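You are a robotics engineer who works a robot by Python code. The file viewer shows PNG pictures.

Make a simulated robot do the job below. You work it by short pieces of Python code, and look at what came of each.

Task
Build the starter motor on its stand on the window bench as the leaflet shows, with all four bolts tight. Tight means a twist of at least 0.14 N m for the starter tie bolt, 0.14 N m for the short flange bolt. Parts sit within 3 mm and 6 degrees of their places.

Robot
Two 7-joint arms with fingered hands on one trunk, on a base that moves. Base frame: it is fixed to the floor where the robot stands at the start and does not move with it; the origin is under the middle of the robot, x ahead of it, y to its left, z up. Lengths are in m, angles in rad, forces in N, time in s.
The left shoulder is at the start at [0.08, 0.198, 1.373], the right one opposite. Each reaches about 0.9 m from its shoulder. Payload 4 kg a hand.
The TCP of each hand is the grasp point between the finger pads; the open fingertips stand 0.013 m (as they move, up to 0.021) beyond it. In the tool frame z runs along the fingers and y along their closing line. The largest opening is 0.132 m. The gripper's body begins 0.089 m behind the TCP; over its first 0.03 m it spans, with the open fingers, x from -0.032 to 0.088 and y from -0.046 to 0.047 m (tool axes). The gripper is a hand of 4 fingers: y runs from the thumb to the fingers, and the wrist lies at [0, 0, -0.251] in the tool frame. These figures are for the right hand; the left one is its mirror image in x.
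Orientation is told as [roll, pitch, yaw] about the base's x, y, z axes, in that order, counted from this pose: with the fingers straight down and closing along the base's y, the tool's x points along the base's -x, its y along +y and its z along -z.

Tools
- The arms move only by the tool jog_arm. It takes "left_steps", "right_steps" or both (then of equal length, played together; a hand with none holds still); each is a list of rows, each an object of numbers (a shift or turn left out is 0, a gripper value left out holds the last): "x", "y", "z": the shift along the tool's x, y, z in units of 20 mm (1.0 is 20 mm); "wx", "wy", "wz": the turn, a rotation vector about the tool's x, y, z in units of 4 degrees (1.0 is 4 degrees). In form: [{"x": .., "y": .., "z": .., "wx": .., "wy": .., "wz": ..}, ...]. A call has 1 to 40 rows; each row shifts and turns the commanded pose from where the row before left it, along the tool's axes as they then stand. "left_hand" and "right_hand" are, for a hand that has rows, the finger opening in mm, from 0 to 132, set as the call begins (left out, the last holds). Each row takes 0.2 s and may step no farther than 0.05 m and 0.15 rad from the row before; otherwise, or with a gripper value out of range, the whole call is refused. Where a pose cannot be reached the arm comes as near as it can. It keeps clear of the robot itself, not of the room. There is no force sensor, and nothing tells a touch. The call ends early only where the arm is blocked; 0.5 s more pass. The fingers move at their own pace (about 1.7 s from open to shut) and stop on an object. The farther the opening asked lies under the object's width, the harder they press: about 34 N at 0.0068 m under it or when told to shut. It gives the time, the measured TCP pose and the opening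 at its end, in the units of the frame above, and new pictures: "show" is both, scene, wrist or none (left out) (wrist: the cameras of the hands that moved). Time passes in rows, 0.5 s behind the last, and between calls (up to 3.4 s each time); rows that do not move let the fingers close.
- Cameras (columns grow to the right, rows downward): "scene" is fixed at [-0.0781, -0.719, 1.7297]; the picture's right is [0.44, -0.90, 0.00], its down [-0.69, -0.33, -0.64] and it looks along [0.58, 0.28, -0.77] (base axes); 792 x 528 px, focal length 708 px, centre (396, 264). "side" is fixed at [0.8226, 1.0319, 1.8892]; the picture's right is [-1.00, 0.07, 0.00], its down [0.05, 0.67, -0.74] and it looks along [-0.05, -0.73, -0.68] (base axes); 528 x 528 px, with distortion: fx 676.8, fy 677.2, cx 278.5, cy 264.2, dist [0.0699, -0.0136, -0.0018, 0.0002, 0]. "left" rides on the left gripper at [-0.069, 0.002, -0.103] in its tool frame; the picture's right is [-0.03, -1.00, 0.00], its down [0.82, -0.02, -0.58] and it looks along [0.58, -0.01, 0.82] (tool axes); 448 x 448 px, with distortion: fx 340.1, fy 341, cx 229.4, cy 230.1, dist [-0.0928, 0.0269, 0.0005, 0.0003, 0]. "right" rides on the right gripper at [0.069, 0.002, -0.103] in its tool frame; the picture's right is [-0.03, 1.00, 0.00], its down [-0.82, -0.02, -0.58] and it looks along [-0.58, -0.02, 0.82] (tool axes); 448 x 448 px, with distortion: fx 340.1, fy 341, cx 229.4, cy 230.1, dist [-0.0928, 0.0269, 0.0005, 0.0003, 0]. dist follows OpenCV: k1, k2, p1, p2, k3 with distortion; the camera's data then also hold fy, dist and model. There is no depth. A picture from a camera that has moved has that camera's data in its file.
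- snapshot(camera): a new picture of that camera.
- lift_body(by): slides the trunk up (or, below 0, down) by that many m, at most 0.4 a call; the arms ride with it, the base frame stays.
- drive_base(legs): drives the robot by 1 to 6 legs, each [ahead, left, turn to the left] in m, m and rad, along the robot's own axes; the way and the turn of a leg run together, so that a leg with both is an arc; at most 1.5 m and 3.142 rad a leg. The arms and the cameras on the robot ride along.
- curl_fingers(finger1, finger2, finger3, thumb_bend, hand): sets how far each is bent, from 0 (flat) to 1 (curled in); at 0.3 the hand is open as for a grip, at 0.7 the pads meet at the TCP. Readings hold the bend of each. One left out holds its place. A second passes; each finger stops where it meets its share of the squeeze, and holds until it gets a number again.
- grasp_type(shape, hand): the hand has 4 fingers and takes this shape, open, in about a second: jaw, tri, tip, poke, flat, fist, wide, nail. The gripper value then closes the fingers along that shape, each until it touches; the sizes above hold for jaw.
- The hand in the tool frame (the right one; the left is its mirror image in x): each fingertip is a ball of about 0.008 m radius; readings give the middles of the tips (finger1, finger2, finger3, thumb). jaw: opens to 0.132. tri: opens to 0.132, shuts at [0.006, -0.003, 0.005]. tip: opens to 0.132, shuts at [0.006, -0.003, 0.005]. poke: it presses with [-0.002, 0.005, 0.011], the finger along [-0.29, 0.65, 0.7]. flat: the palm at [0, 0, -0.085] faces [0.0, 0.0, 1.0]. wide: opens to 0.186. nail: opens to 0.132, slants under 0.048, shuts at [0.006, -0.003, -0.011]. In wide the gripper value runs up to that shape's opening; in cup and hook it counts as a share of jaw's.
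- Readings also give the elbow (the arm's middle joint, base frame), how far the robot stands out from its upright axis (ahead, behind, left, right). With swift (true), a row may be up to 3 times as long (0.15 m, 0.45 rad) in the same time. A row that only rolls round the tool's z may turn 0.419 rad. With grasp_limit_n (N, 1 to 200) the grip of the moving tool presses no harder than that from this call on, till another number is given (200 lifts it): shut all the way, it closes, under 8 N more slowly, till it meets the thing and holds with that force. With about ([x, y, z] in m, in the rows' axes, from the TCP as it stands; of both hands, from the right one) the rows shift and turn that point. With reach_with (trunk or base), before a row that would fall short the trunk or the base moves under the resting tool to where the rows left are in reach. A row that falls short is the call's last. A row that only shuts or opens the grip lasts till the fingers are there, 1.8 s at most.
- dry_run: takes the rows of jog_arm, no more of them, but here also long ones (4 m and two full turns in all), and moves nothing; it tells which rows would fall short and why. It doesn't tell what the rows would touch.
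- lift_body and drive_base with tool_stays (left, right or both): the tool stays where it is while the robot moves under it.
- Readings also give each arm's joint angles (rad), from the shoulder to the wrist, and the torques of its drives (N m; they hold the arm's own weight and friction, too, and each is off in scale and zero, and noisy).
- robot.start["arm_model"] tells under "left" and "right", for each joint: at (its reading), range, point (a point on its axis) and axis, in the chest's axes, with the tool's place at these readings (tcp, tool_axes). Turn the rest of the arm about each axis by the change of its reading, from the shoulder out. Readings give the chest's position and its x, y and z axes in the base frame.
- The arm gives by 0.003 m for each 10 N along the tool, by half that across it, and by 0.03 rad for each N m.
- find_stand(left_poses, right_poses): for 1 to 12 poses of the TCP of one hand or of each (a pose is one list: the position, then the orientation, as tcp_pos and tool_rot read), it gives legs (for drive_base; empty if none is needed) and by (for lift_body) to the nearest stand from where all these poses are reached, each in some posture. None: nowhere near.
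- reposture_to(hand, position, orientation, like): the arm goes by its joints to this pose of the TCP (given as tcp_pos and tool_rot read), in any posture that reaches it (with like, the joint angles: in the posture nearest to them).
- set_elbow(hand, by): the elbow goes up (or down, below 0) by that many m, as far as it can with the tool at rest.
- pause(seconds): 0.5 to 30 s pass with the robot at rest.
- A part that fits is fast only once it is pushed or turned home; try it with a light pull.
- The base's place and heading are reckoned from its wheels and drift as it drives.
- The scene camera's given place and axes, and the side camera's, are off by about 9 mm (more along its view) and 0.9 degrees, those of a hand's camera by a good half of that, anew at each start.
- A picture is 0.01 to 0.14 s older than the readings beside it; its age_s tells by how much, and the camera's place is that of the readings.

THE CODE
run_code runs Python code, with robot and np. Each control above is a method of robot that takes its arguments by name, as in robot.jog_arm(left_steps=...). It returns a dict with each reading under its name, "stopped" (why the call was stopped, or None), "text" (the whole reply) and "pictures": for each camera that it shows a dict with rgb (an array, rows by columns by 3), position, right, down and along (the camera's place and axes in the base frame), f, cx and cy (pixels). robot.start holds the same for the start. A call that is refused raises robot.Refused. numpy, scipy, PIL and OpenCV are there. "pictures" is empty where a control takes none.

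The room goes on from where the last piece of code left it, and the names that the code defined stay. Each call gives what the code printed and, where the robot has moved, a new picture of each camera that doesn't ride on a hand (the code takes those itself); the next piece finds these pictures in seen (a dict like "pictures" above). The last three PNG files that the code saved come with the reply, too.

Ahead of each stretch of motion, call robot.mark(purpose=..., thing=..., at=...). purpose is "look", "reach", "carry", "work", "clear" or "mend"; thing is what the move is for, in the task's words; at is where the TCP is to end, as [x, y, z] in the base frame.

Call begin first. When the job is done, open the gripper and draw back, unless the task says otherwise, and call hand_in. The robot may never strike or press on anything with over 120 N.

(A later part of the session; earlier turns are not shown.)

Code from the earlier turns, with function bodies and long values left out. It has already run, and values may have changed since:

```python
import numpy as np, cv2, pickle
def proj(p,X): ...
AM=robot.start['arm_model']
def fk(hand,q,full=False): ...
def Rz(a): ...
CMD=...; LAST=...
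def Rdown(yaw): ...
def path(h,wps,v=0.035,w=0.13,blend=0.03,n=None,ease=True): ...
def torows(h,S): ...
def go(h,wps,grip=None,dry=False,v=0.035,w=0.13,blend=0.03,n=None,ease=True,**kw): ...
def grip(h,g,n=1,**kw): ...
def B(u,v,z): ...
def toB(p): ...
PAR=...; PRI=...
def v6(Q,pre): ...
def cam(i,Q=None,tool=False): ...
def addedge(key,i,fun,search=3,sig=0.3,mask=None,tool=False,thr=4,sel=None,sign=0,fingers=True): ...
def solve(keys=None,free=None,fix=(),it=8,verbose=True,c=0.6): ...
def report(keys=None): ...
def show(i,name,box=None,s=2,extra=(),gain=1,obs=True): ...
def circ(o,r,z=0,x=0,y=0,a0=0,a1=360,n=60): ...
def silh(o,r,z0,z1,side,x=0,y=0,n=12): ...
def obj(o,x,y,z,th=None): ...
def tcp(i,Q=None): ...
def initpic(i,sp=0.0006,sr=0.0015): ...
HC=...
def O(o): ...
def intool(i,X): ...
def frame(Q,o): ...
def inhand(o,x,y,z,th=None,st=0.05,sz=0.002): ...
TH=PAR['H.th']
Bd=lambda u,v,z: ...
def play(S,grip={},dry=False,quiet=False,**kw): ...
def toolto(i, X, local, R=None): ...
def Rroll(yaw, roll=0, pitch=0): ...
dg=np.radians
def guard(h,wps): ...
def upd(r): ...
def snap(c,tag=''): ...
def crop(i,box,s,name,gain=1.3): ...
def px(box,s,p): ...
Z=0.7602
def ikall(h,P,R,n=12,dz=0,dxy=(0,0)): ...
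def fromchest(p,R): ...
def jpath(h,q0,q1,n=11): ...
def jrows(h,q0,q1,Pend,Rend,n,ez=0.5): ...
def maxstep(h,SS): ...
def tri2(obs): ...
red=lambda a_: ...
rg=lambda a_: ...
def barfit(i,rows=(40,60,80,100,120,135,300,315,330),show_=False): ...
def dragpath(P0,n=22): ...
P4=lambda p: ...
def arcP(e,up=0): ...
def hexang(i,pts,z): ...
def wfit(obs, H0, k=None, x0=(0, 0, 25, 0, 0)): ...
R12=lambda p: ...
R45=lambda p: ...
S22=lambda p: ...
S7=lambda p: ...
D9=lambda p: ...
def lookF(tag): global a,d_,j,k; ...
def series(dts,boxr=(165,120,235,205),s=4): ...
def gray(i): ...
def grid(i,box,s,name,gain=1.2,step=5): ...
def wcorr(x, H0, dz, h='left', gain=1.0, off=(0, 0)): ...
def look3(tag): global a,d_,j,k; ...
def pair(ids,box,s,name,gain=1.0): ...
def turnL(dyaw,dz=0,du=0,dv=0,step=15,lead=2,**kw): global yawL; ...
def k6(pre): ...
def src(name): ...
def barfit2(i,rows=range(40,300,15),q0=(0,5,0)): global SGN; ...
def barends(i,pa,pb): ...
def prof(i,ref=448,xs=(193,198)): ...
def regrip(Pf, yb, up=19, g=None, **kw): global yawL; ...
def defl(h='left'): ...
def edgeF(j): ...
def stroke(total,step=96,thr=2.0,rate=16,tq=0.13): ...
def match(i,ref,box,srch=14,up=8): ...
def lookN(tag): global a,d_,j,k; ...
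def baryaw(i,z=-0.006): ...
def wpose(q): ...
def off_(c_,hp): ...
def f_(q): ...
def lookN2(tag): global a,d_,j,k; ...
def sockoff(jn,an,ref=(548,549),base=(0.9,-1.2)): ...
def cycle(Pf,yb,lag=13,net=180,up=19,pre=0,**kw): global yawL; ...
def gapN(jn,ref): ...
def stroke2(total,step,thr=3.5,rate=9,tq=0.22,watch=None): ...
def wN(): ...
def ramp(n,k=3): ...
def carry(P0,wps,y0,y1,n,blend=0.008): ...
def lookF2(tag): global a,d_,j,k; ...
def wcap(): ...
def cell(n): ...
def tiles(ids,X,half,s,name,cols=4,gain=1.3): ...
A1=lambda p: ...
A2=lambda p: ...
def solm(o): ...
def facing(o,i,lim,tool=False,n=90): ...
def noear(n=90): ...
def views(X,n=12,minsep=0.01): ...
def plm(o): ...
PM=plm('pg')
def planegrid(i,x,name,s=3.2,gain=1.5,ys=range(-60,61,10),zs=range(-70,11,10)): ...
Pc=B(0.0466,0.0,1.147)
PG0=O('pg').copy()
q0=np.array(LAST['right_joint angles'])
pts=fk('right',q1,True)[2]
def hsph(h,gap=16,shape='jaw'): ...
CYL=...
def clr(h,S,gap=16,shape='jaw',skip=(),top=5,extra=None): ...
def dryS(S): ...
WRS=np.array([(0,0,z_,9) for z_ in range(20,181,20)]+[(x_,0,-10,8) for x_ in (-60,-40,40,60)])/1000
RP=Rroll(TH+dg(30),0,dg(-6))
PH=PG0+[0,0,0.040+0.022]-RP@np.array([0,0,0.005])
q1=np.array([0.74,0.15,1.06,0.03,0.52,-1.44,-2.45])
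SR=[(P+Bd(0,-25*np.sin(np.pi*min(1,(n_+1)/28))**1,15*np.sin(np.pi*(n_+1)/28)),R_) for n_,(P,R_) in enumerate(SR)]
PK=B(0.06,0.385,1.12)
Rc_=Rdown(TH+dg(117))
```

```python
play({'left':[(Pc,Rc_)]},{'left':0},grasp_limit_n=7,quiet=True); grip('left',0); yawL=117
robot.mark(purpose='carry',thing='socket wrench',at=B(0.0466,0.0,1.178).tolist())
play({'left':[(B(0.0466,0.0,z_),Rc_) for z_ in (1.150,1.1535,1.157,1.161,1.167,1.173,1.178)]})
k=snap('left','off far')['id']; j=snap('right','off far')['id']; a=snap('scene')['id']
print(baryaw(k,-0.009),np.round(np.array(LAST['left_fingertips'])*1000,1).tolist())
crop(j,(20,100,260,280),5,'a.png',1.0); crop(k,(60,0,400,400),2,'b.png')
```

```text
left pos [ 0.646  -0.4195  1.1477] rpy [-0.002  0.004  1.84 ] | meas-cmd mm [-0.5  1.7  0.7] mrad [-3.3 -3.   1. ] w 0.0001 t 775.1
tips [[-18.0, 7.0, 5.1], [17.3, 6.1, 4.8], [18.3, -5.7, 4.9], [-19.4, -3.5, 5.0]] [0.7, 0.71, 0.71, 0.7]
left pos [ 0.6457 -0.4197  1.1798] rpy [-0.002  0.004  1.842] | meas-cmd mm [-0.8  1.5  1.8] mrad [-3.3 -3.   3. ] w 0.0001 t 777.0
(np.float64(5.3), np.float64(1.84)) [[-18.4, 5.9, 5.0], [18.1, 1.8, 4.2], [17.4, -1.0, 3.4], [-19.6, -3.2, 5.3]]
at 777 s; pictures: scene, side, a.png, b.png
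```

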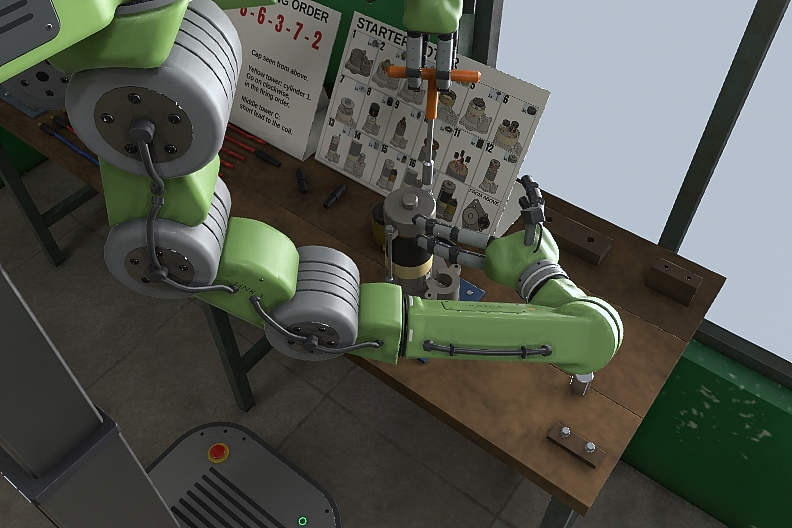

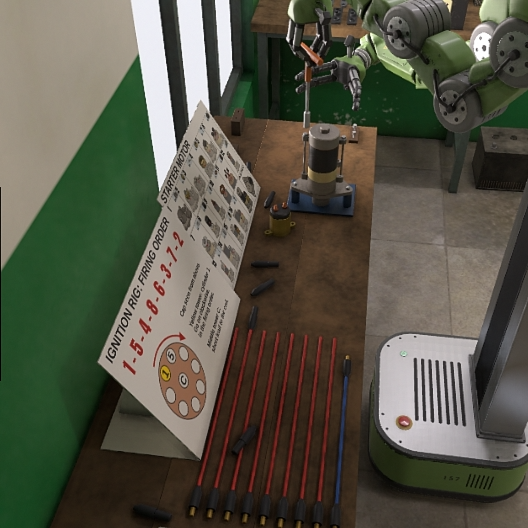

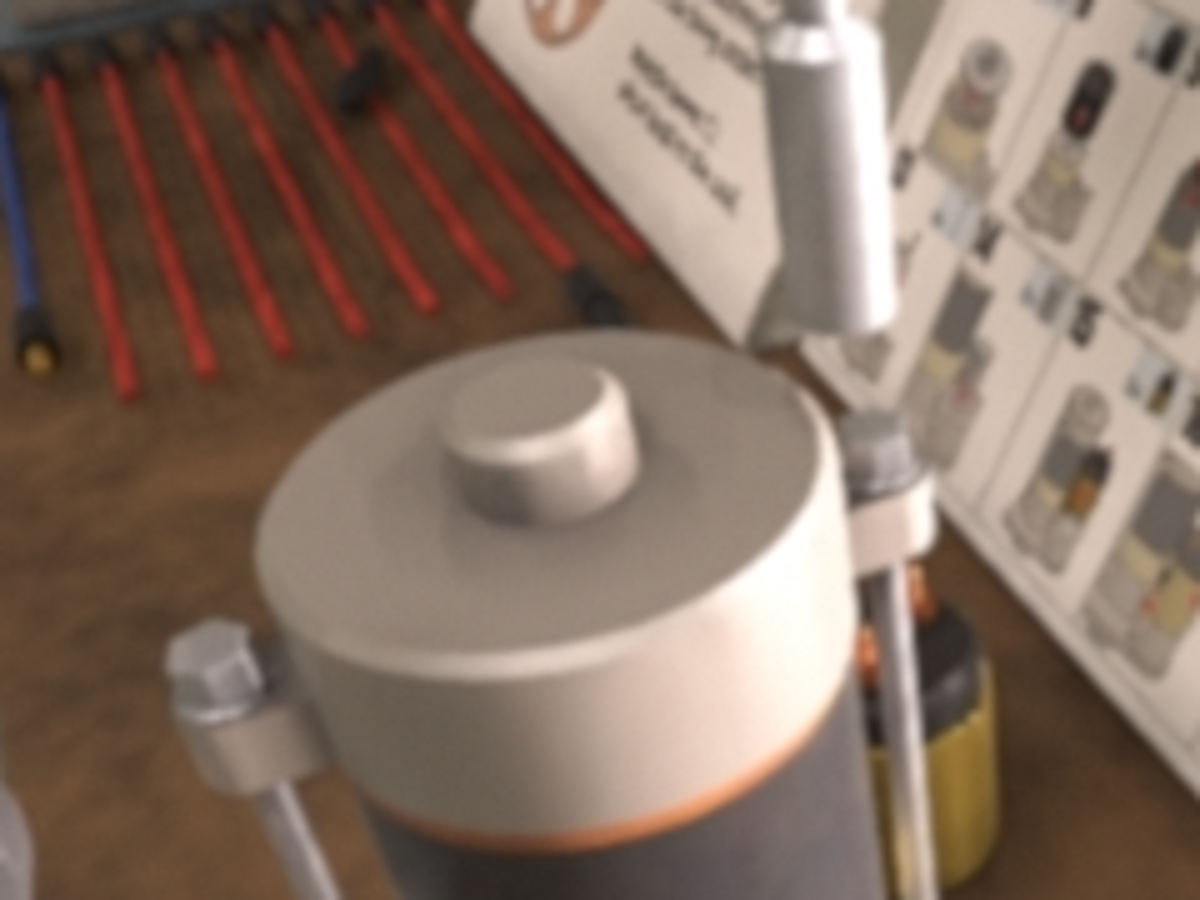

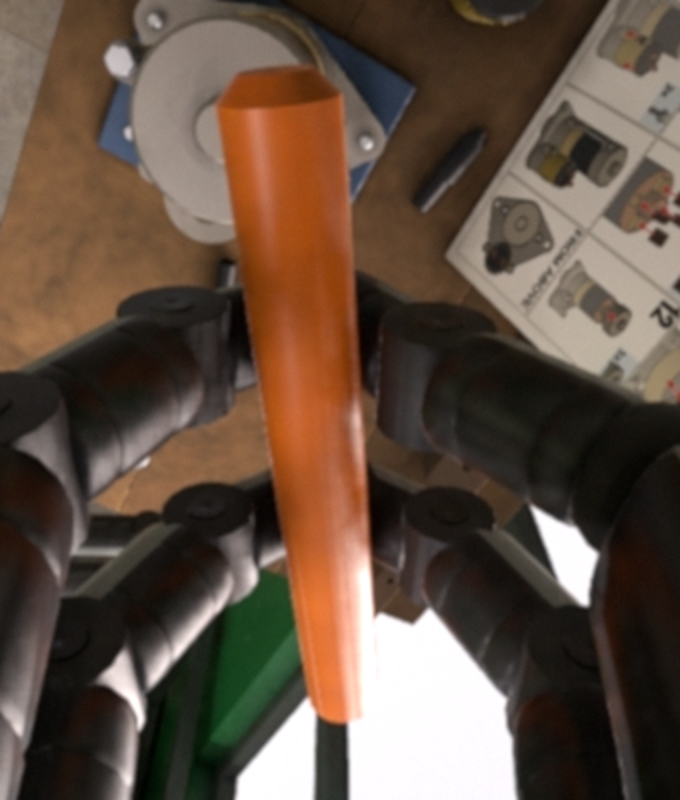

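```python
N_=32
SR=jrows('right',q0,q1,PH,RP,N_,0.45)
SR=[(P+Bd(0,-22*np.sin(np.pi*(n_+1)/N_),26*np.sin(np.pi*((n_+1)/N_)**1.5)),R_) for n_,(P,R_) in enumerate(SR)]
PK=B(0.08,0.36,1.085)
SL=carry(CMD['left'][0],[B(0.056,0.02,1.186),B(0.07,0.11,1.175),B(0.085,0.24,1.125),PK],117,135,N_,blend=0.04)
print(maxstep('right',SR),maxstep('left',SL)); clr('right',SR,gap=40); clr('left',SL,gap=0,extra=WRS); guard('left',SL[::4]); r=dryS({'left':SL,'right':SR})
if 'every row' in r['text'] and maxstep('right',SR)[1]<0.15:
    robot.mark(purpose='reach',thing='plunger',at=(PH-[0,0,0.0295]).tolist())
    play({'left':SL,'right':SR},{'right':40}); yawL=135
    j=snap('right','plunger hover')['id']; initpic(j); k=snap('left')['id']
    print(LAST['right_joint angles'],np.round(np.array(LAST['left_fingertips'])*1000,1).tolist(),baryaw(k,-0.009))
    show(j,'a.png',None,2.5,extra=list(PM.values()),gain=1.1)
```

```text
[np.float64(0.014285823136682398), np.float64(0.14013173428231931)] [np.float64(0.015913570675353726), np.float64(0.01083307811582751)]
right clear: [('plunger', 19.5, 30, [18, -28, 5]), ('table', 52.0, 31, [18, -28, 5]), ('cap', 56.7, 0, [-18, -28, 5]), ('b1', 65.9, 31, [18, 28, 5]), ('yoke', 72.1, 0, [-18, -28, 5])]
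left clear: [('cap', 1.6, 0, [0, 0, 180]), ('earF', 6.6, 0, [0, 0, 180]), ('tieF', 19.6, 0, [0, 0, 180]), ('yoke', 25.7, 0, [0, 0, 180]), ('boss', 28.3, 0, [0, 0, 180])]
guard (r,dz,margin) [(0.548, -0.229, 0.066), (0.54, -0.223, 0.054), (0.514, -0.228, 0.031), (0.488, -0.243, 0.014), (0.468, -0.265, 0.011), (0.451, -0.287, 0.017), (0.437, -0.307, 0.027), (0.431, -0.319, 0.033)]
every row is in reach
left pos [ 0.7505 -0.0751  1.0852] rpy [0.002 0.001 2.151] | meas-cmd mm [-1.3  0.1  0.2] mrad [-1.9  1.1 -2.2] w 0.0001 t 783.8
right pos [ 0.5614 -0.7271  0.821 ] rpy [ 0.012 -0.111  0.317] | meas-cmd mm [ 4.3  0.5 -6.1] mrad [13.3 -2.2 -2.3] w 0.0398 t 783.8
[0.738, 0.346, 0.171, 1.0, 0.674, -1.803, -2.276] [[-18.4, 5.9, 5.0], [17.5, 4.9, 4.4], [18.1, -3.5, 5.3], [-19.6, -3.2, 5.3]] (np.float64(4.5), np.float64(3.26))
at 784 s; pictures: scene, side, a.png
```

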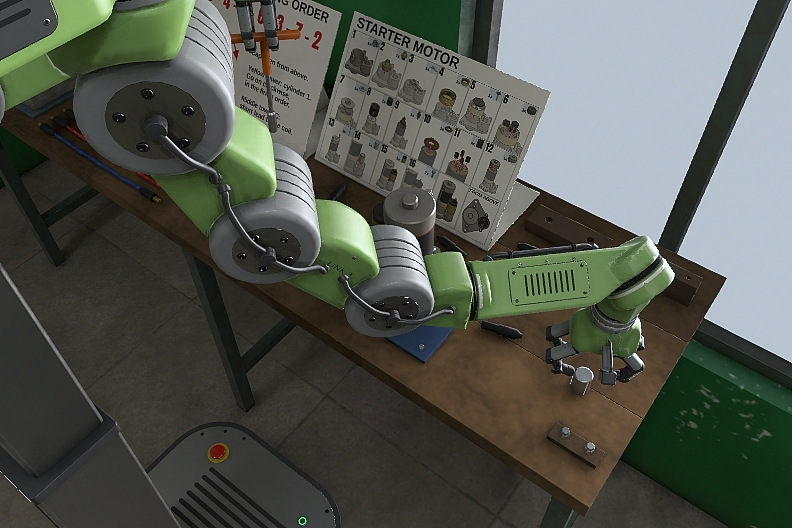

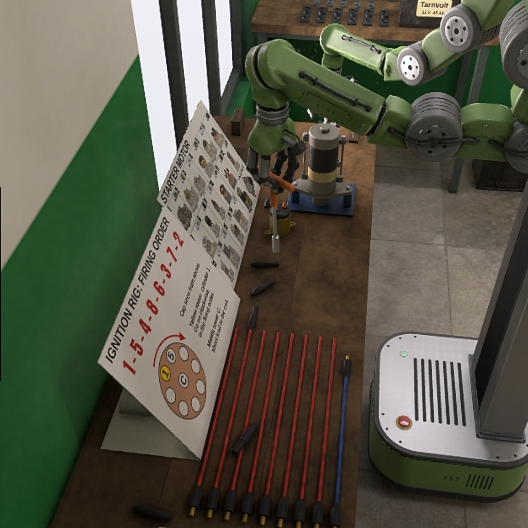

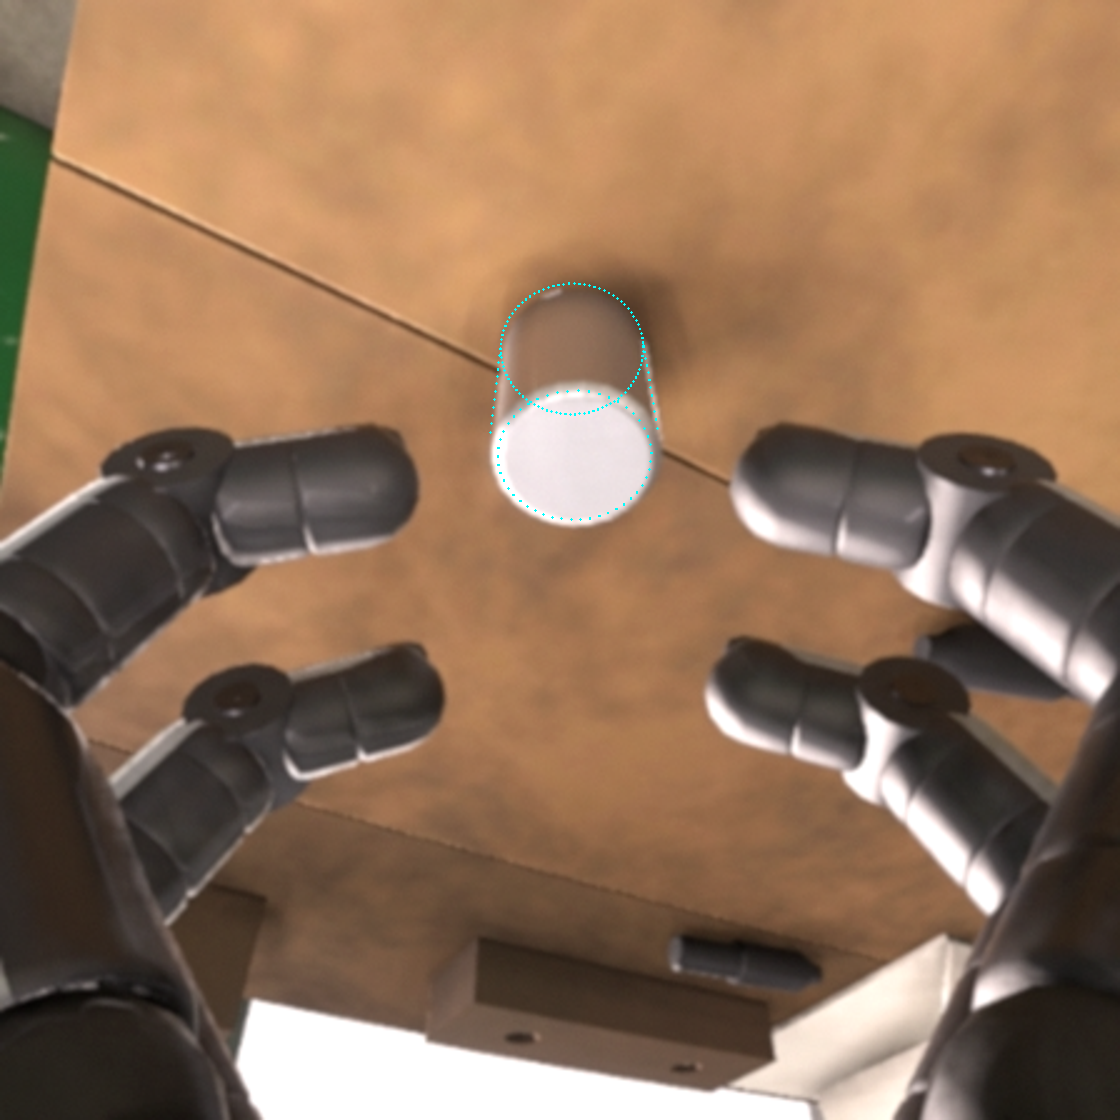

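```python
def plfit(i,o='pg',M=None,tool=False,srch=(4,2),free=None,base=True):
    M=M or plm(o)
    for s_ in srch:
        keys=[]
        for kk in ('top','sL','sR'): addedge(o+kk,i,M[kk],search=s_,thr=2,tool=tool); keys.append((o+kk,i))
        if base: addedge(o+'base',i,M['base'],search=s_,thr=2,tool=tool,sel=facing(o,i,70,tool)); keys.append((o+'base',i))
        solve(keys,free=free or [o+'.x',o+'.y'],verbose=s_==srch[-1])
    report(keys)
PM['top']=circ('pg',0.0143,0.0385,n=48)
def plm(o): return dict(top=circ(o,0.0144,0.0383,n=48),sL=silh(o,'PG.R',0.004,0.035,1),sR=silh(o,'PG.R',0.004,0.035,-1),base=circ(o,'PG.R',0.001,n=90))
PM=plm('pg'); plfit(j); print(toB(O('pg')))
plfit(j,free=['pg.x','pg.y','p%d_2'%j]); print(toB(O('pg')),v6(PAR,'p%d'%j)*1000)
show(j,'a.png',(180,100,280,225),8,gain=1.0)
r=upd(robot.grasp_type(shape='jaw',hand='right')); print(LAST['right_fingertips'])
```

```text
pg.x=558.49(0.05) pg.y=-726.78(0.03)
pgtop@675:0.57/41 pgsL@675:0.25/12 pgsR@675:1.88/12 pgbase@675:0.95/31
[ 0.022  -0.3171  0.7601]
pg.x=559.44(0.12) pg.y=-726.65(0.04)
pgtop@675:0.52/43 pgsL@675:0.23/12 pgsR@675:0.48/8 pgbase@675:0.42/35
[ 0.0229 -0.3168  0.7601] [0.     0.     1.6026 0.     0.     0.    ]
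[[0.0178, 0.0727, 0.0047], [-0.0186, 0.0738, 0.0053], [-0.0176, -0.0729, 0.0042], [0.0186, -0.0722, 0.0062]]
at 785 s; pictures: scene, side, a.png
```

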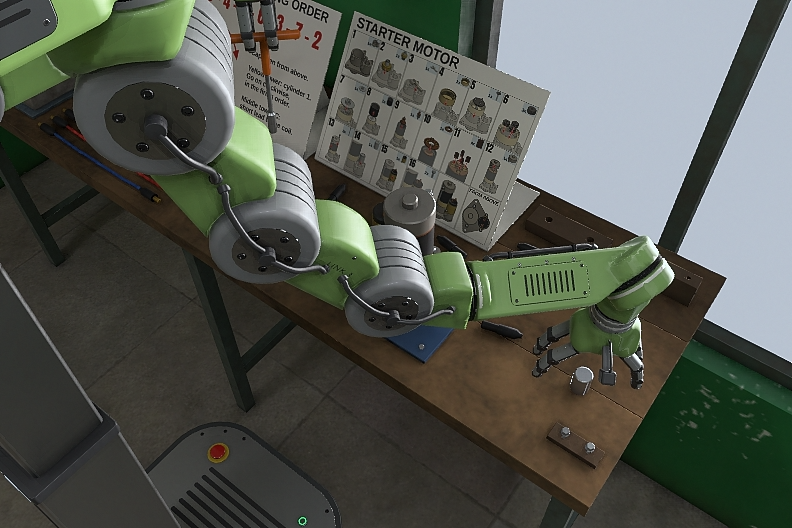

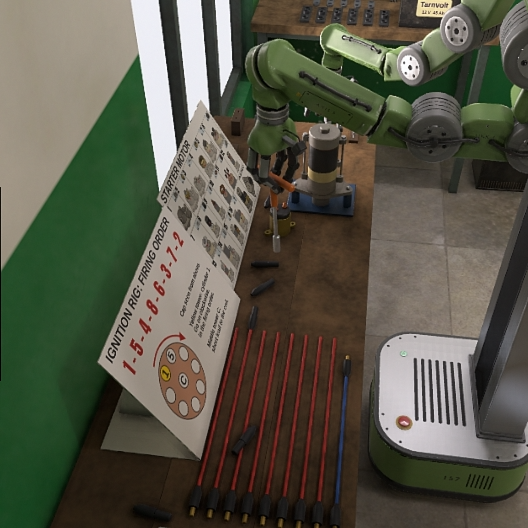

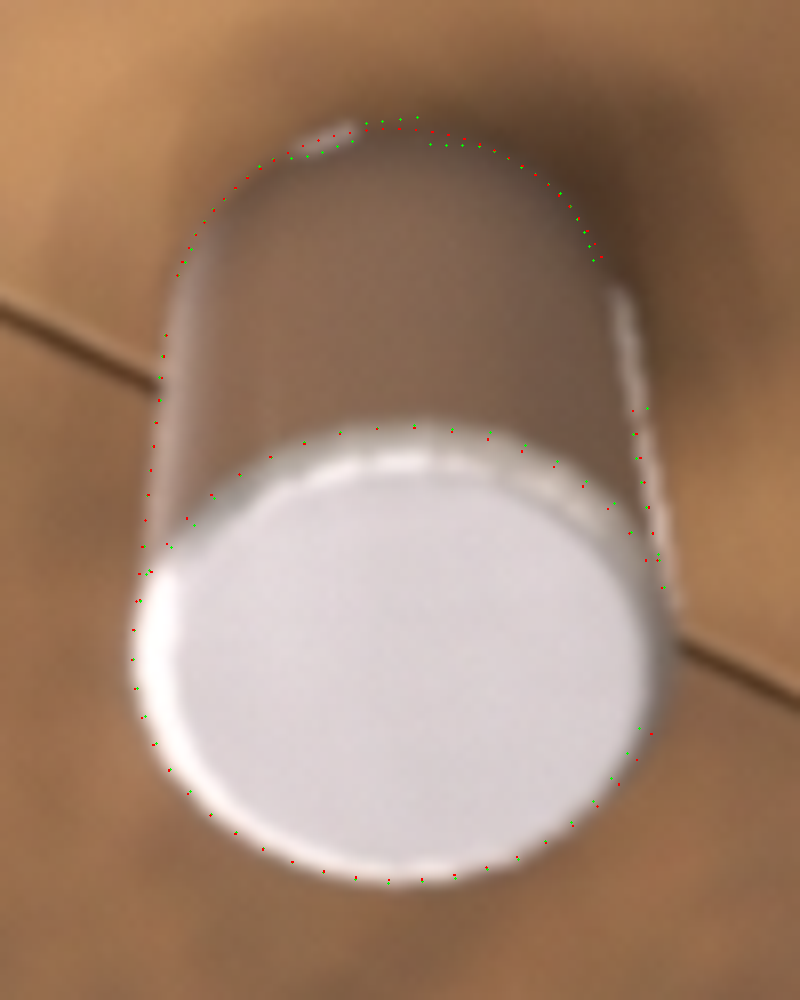

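```python
PAR['p%d_2'%j]=0.0
from scipy.optimize import least_squares
def extfit(i,r,z,Lx,Rx,By,tool=False,X0=None,Ty=None):
    # circle of radius r at height z from its left/right/bottom extremes in the picture
    c_=cam(i,None,tool); a_=np.linspace(0,2*np.pi,360)
    def f_(x):
        uv=np.array(proj(c_,np.c_[x[0]+r*np.cos(a_),x[1]+r*np.sin(a_),np.full(360,z+x[2])])); return [uv[:,0].min()-Lx,uv[:,0].max()-Rx,uv[:,1].max()-By,x[2]*500]
    s_=least_squares(f_,[X0[0],X0[1],0],x_scale=0.001); print('res',np.round(s_.fun,2),'dz',round(s_.x[2]*1000,2)); return np.array([s_.x[0],s_.x[1],z+s_.x[2]])
Xc=extfit(j,0.0144,Z+0.0383,px((180,100),8,(130,650))[0],px((180,100),8,(683,650))[0],px((180,100),8,(400,885))[1],X0=O('pg')); print(toB(Xc))
Xg=Xc.copy(); Xg[2]=Z+0.040-0.0075
Pg=toolto(j,Xg,(0,0,0.005)); print((Pg-CMD['right'][0])*1000)
robot.mark(purpose='reach',thing='plunger',at=Pg.tolist())
go('right',[(Pg+[0,0,0.016],None),(Pg,None)],grip=30,n=7,blend=0.004,grasp_limit_n=10)
j=snap('right','plunger astride')['id']; initpic(j); obj('pg',Xc[0],Xc[1],Z); print(intool(j,Xg)*1000,np.round(np.array(LAST['right_fingertips'])*1000,1).tolist())
show(j,'a.png',(150,120,310,320),5,extra=list(PM.values()),gain=1.0)
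```

```text
res [ 0.29 -0.3  -0.05  0.36] dz 0.72
[ 0.0214 -0.3173  0.7992]
[ -3.5185  -0.3632 -23.5633]
right pos [ 0.5557 -0.7268  0.796 ] rpy [ 0.012 -0.111  0.315] | meas-cmd mm [ 2.2  1.2 -7.5] mrad [13.3 -2.2 -4.3] w 0.0351 t 786.6
[-1.876   0.0503  3.5231] [[18.5, 22.8, 5.1], [-18.4, 24.2, 4.7], [-18.0, -22.6, 5.1], [19.2, -27.8, 4.6]]
at 787 s; pictures: scene, side, a.png
```

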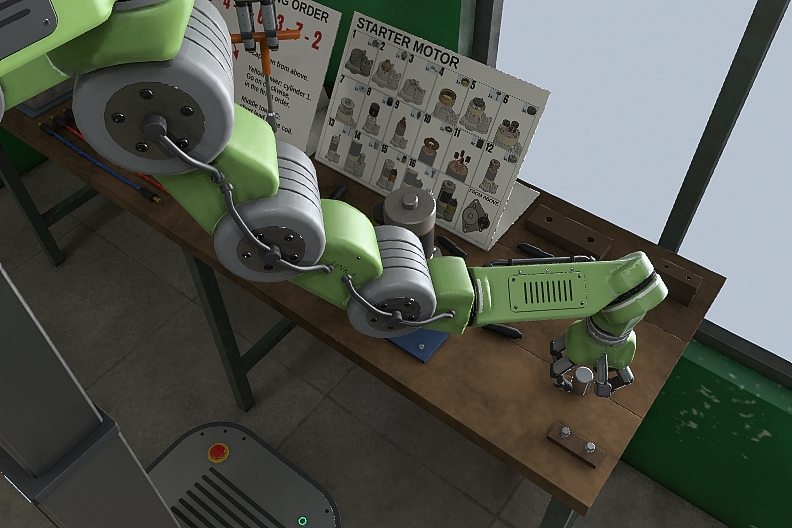

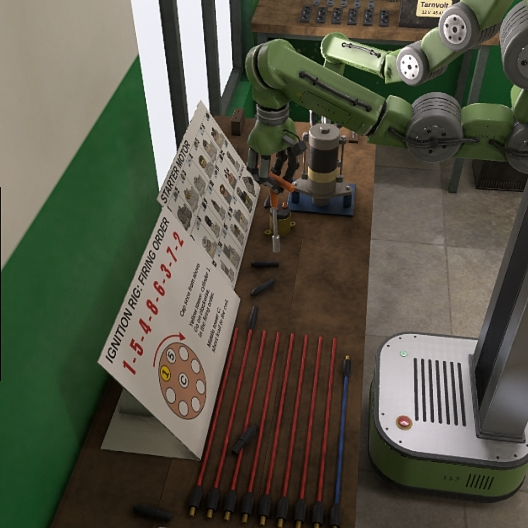

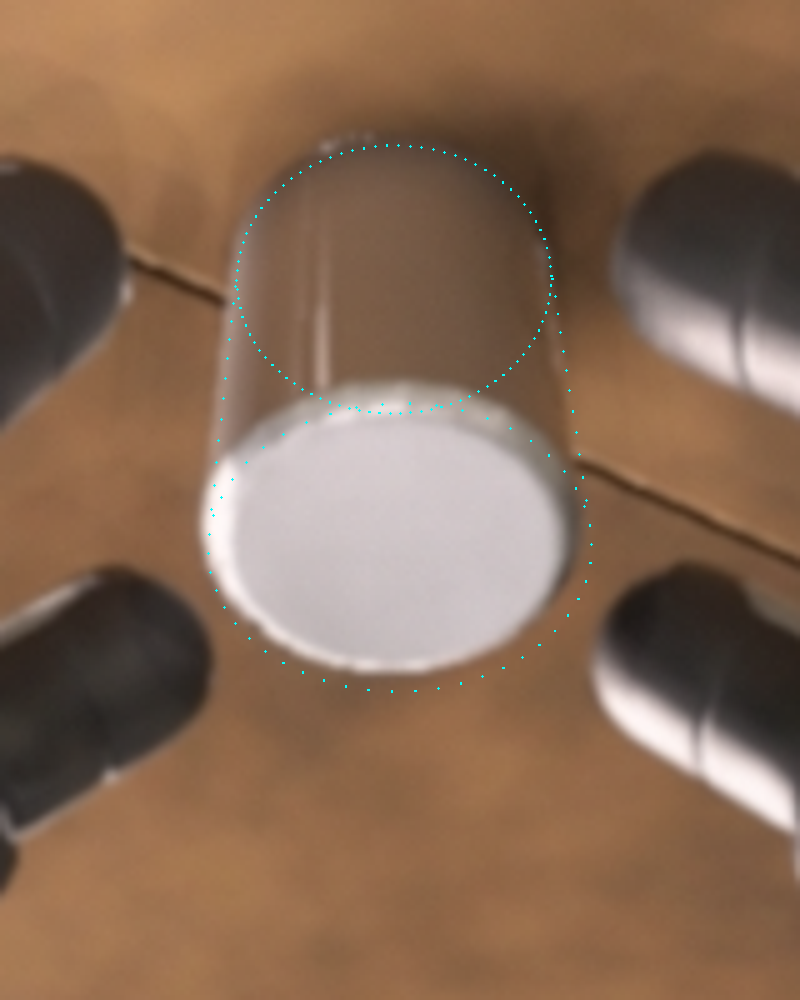

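```python
j=snap('right','plunger astride')['id']; initpic(j)
def plm(o): return dict(top=circ(o,0.0125,0.040,n=90),rim=circ(o,0.0144,0.038,n=90),sL=silh(o,'PG.R',0.004,0.035,1),sR=silh(o,'PG.R',0.004,0.035,-1),base=circ(o,'PG.R',0.001,n=90))
PM=plm('pg')
def plfit(i,o='pg',tool=False,srch=(5,2.5,1.5),free=None,base=False):
    M=plm(o)
    for s_ in srch:
        addedge(o+'top',i,M['top'],search=s_,thr=4,tool=tool,sel=facing(o,i,-140,tool)); addedge(o+'rim',i,M['rim'],search=s_,thr=4,tool=tool,sel=facing(o,i,100,tool))
        keys=[(o+'top',i),(o+'rim',i)]
        for kk in ('sL','sR'): addedge(o+kk,i,M[kk],search=s_,thr=2,tool=tool); keys.append((o+kk,i))
        if base: addedge(o+'base',i,M['base'],search=s_,thr=2,tool=tool,sel=facing(o,i,70,tool)); keys.append((o+'base',i))
        solve(keys,free=free or [o+'.x',o+'.y'],verbose=s_==srch[-1])
    report(keys)
plfit(j); Xg=O('pg')+[0,0,0.0325]; print(toB(O('pg')),intool(j,Xg)*1000,np.round(np.array(LAST['right_fingertips'])*1000,1).tolist())
show(j,'a.png',(170,135,290,275),7,extra=[PM['base'],PM['top']],gain=1.0)
```

```text
pg.x=556.37(0.04) pg.y=-727.84(0.03)
pgtop@678:0.70/20 pgrim@678:0.78/49 pgsL@678:0.10/11 pgsR@678:0.37/9
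[ 0.0201 -0.3186  0.7602] [-0.1631 -0.4089  3.3273] [[18.5, 22.8, 5.1], [-18.4, 24.2, 4.7], [-18.0, -22.6, 5.1], [19.2, -27.8, 4.6]]
at 787 s; pictures: a.png
```

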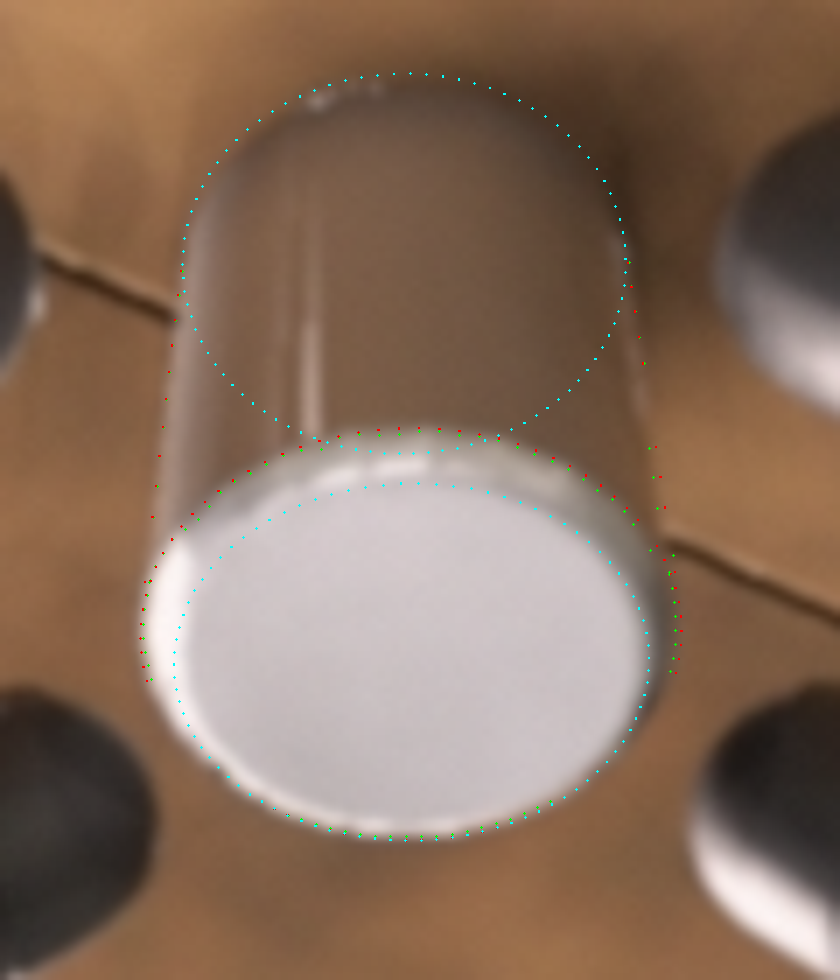

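```python
grip('right',0,grasp_limit_n=10)
j=snap('right','plunger held')['id']; initpic(j); show(j,'a.png',(150,120,310,320),4.5,extra=[PM['top']],gain=1.0)
tp_=np.array(LAST['right_fingertips'])*1000
if np.abs(tp_[:,1]).max()<16:
    P0,R_=CMD['right']; robot.mark(purpose='carry',thing='plunger',at=B(0,-0.068,0.885).tolist())
    play({'right':[(P0+[0,0,z_],R_) for z_ in (0.002,0.007,0.014,0.020)]})
    j=snap('right','plunger lifted')['id']; initpic(j); print(np.round(np.array(LAST['right_fingertips'])*1000,1).tolist()); show(j,'b.png',(150,120,310,320),4.5,gain=1.0)
```

```text
right pos [ 0.556  -0.7265  0.7957] rpy [ 0.014 -0.111  0.315] | meas-cmd mm [ 2.5  1.4 -7.8] mrad [15.2 -1.6 -4.1] w 0.0038 t 788.5
tips [[18.4, 7.3, 4.6], [-18.7, 6.5, 5.7], [-18.4, -8.9, 4.0], [19.7, -8.9, 4.4]] [0.7, 0.71, 0.7, 0.68]
right pos [ 0.5555 -0.7266  0.8161] rpy [ 0.012 -0.111  0.315] | meas-cmd mm [ 2.   1.4 -7.4] mrad [13.3 -2.2 -4.3] w 0.0022 t 789.8
[[17.2, 6.3, 3.8], [-17.1, 4.5, 3.4], [-17.9, -8.3, 4.4], [18.6, -8.2, 3.7]]
at 790 s; pictures: scene, side, a.png, b.png
```

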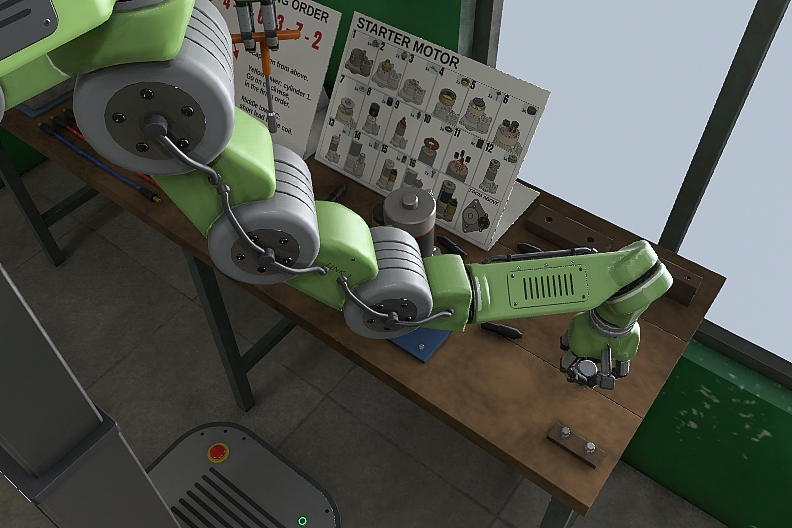

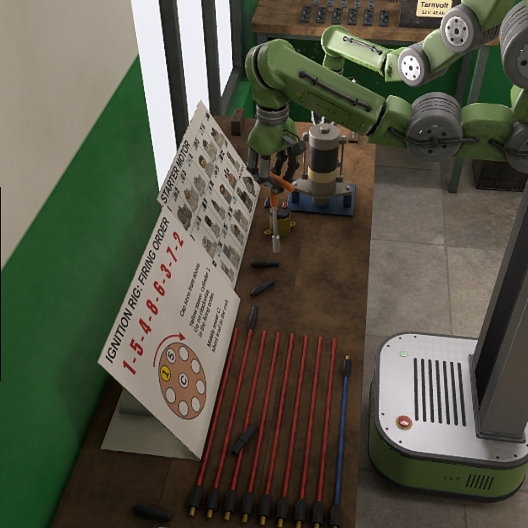

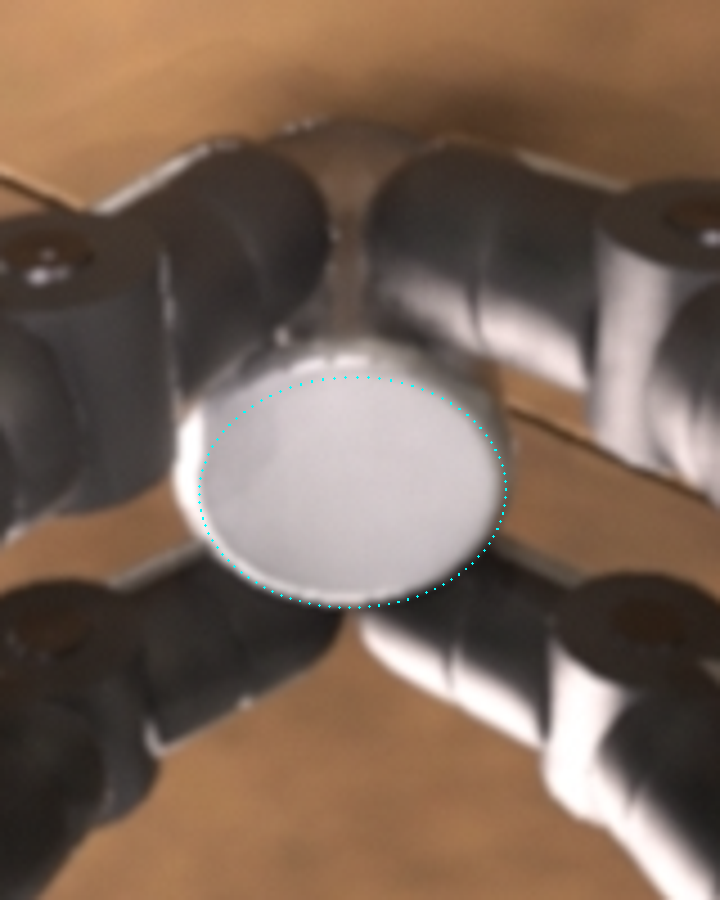

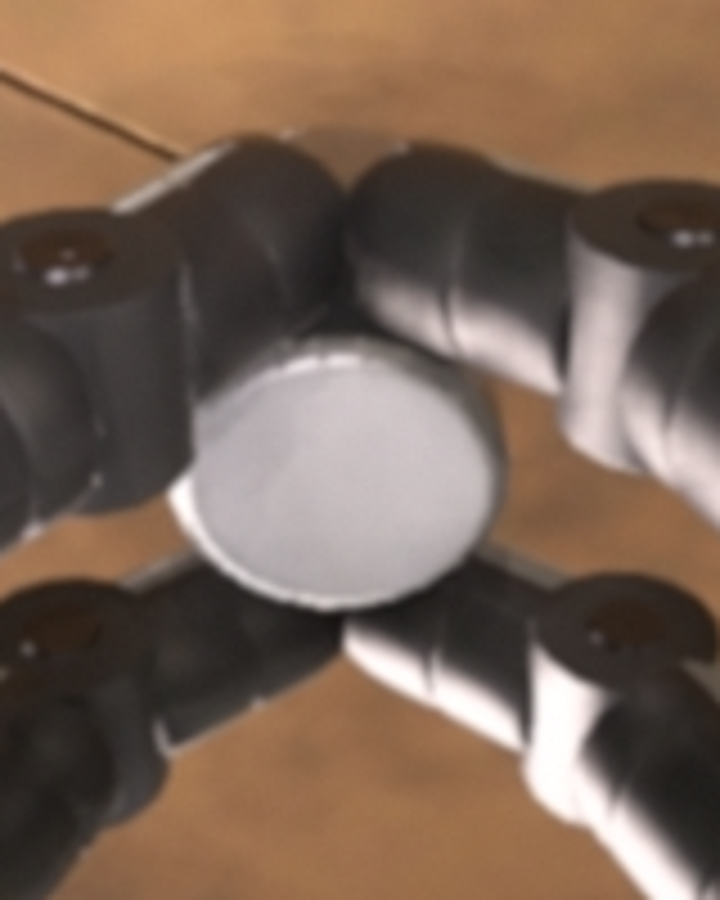

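```python
def axisof(o): return frame(PAR,o)[1][:,2]
tp,tR=tcp(j); up_t=tR.T@np.array([0,0,1.]); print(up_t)
Xb_t=np.array([-0.0002,-0.001,0.0033])-0.0325*up_t
inhand('hg',*Xb_t,st=0.04,sz=0.001)
w_=np.cross([0,0,-1],up_t); PAR['hg.tx'],PAR['hg.ty']=w_[0],w_[1]; PRI['hg.tx']=(w_[0],0.03); PRI['hg.ty']=(w_[1],0.03); print(axisof('hg'))
def plin(i,srch=(3,2,1.5),free=('hg',)):
    M=plm('hg'); a_=np.linspace(0,360,90,endpoint=False)
    for s_ in srch:
        addedge('hgtop',i,M['top'],search=s_,thr=4,tool=True,fingers=False,sel=facing('hg',i,-140,True)|facing('hg',i,60,True)); addedge('hgrim',i,M['rim'],search=s_,thr=3,tool=True,fingers=False,sel=lambda uv:(uv[:,0]>250)&(uv[:,1]<228)&(uv[:,1]>205))
        addedge('hgbase',i,M['base'],search=s_,thr=1.5,tool=True,fingers=False,sel=lambda uv:(uv[:,1]<155)&(uv[:,0]>214)&(uv[:,0]<240))
        keys=[('hgtop',i),('hgrim',i),('hgbase',i)]; solve(keys,free=list(free),verbose=s_==srch[-1])
    report(keys); p_,R_=frame(PAR,'hg'); tp,tR=tcp(i); ax=Rz(-TH)@tR@R_[:,2]
    print('top in tool',np.round((p_+0.04*R_[:,2])*1000,2),'bottom',np.round(p_*1000,2),'lean u,v deg',np.round(np.degrees(ax[:2]),2),'bottom at',toB(tp+tR@p_))
plin(j); show(j,'a.png',(170,135,290,275),7,extra=[(plm('hg')['base'],True)],gain=1.1)
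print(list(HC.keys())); src('hfit2'); src('wide')
```

```text
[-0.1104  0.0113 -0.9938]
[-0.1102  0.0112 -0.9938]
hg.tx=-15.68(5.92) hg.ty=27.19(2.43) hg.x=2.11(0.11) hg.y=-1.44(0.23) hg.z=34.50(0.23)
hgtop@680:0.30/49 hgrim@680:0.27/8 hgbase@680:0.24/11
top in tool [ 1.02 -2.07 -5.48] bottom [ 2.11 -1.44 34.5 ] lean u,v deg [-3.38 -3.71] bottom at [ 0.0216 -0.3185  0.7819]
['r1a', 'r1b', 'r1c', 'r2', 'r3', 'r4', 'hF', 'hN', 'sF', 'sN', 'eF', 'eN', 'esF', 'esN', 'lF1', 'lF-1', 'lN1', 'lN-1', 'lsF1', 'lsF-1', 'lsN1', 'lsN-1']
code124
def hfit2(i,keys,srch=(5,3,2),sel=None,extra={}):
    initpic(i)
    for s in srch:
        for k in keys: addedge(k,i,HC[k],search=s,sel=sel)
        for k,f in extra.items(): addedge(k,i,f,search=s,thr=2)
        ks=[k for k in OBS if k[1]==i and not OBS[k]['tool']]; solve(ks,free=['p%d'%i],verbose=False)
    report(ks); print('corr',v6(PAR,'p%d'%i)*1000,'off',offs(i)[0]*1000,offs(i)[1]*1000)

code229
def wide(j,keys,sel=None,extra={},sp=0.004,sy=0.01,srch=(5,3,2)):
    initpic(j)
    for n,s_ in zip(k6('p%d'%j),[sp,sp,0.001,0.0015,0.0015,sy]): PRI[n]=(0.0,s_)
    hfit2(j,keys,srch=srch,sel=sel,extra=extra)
at 790 s; pictures: a.png
```

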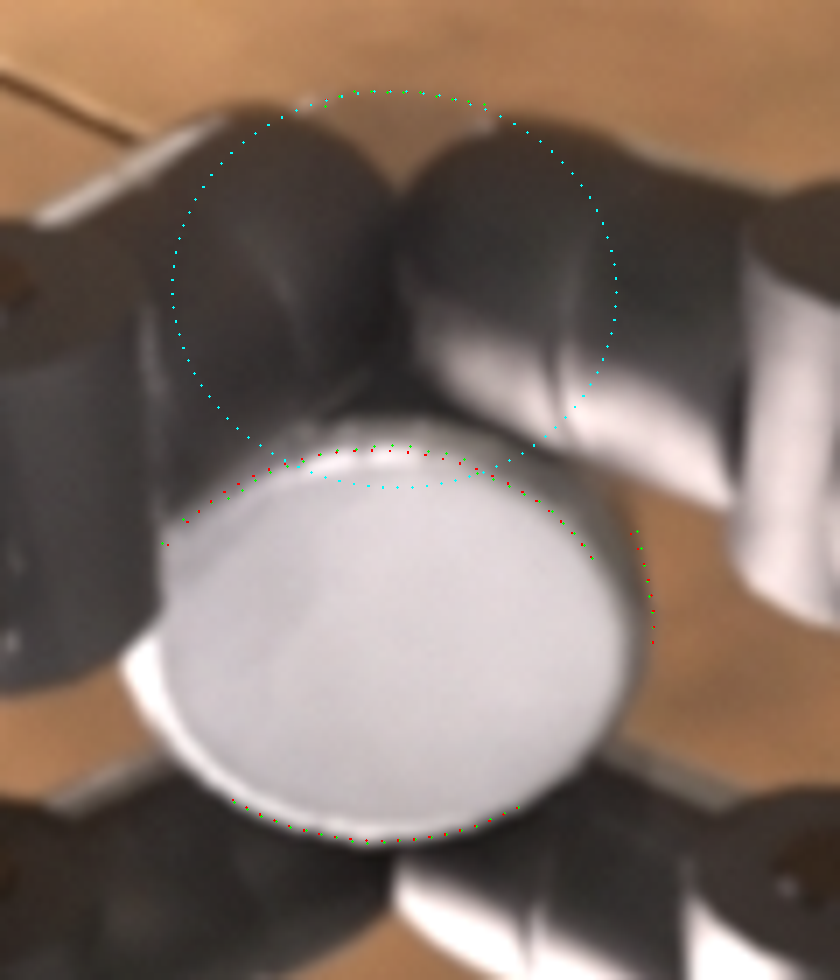

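```python
def plin(i,srch=(2,1.2),free=('hg',)):
    M=plm('hg')
    for s_ in srch:
        addedge('hgtop',i,M['top'],search=s_,thr=4,tool=True,fingers=False,sel=facing('hg',i,-140,True)); addedge('hgrim',i,M['rim'],search=s_,thr=3,tool=True,fingers=False,sel=lambda uv:((uv[:,0]>250)&(uv[:,1]<228)&(uv[:,1]>205))|((uv[:,1]<202)&(uv[:,0]>215)&(uv[:,0]<245)))
        addedge('hgbase',i,M['base'],search=s_,thr=1.5,tool=True,fingers=False,sel=lambda uv:(uv[:,1]<155)&(uv[:,0]>214)&(uv[:,0]<240))
        keys=[('hgtop',i),('hgrim',i),('hgbase',i)]; solve(keys,free=list(free),verbose=s_==srch[-1])
    report(keys); p_,R_=frame(PAR,'hg'); tp,tR=tcp(i); ax=Rz(-TH)@tR@R_[:,2]
    print('top in tool',np.round((p_+0.04*R_[:,2])*1000,2),'bottom',np.round(p_*1000,2),'lean u,v deg',np.round(np.degrees(ax[:2]),2),'bottom at',toB(tp+tR@p_))
PRI['hg.z']=(0.0365,0.0007); plin(j)
show(j,'a.png',(170,135,290,275),7,extra=[(plm('hg')['top'],True)],gain=1.1)
RIM=0.86226
pb,Rb_=frame(PAR,'hg')
RI=Rroll(TH+dg(86),0,dg(-5)); PI=B(0,-0.068,RIM+0.014)-RI@pb+[0,0,0.004]
P0,R_=CMD['right']
S=path('right',[(P0+Bd(0,15,65),Rroll(TH+dg(38),0,dg(-6))),(PI+Bd(3,-60,12),Rroll(TH+dg(78),0,dg(-5))),(PI,RI)],v=0.028,blend=0.04)
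PLX=np.array([(0,0,10,14.5),(2,0,24,14.5)])/1000
print(len(S),maxstep('right',S)); clr('right',S,gap=0,extra=PLX,skip=('plunger',)); guard('right',S[::3]); r=dryS({'right':S})
```

```text
hg.tx=-22.21(6.47) hg.ty=21.59(2.66) hg.x=2.17(0.09) hg.y=-1.26(0.23) hg.z=34.21(0.18)
hgtop@680:0.12/20 hgrim@680:0.28/14 hgbase@680:0.28/11
top in tool [ 1.31 -2.15 -5.77] bottom [ 2.17 -1.26 34.21] lean u,v deg [-3.47 -4.19] bottom at [ 0.0214 -0.3184  0.7822]
15 [np.float64(0.028019631659013125), np.float64(0.10855867153000563)]
right clear: [('yoke', 4.0, 14, [-18, 8, 5]), ('bore', 13.6, 14, [2, 0, 24]), ('hous', 13.7, 14, [2, 0, 24]), ('cap', 15.6, 14, [-18, 31, -26]), ('hsN', 25.0, 14, [2, 0, 24])]
guard (r,dz,margin) [(0.476, -0.581, 0.197), (0.467, -0.534, 0.17), (0.421, -0.505, 0.113), (0.378, -0.488, 0.063), (0.355, -0.492, 0.041)]
every row is in reach
at 790 s; pictures: scene, side, a.png
```

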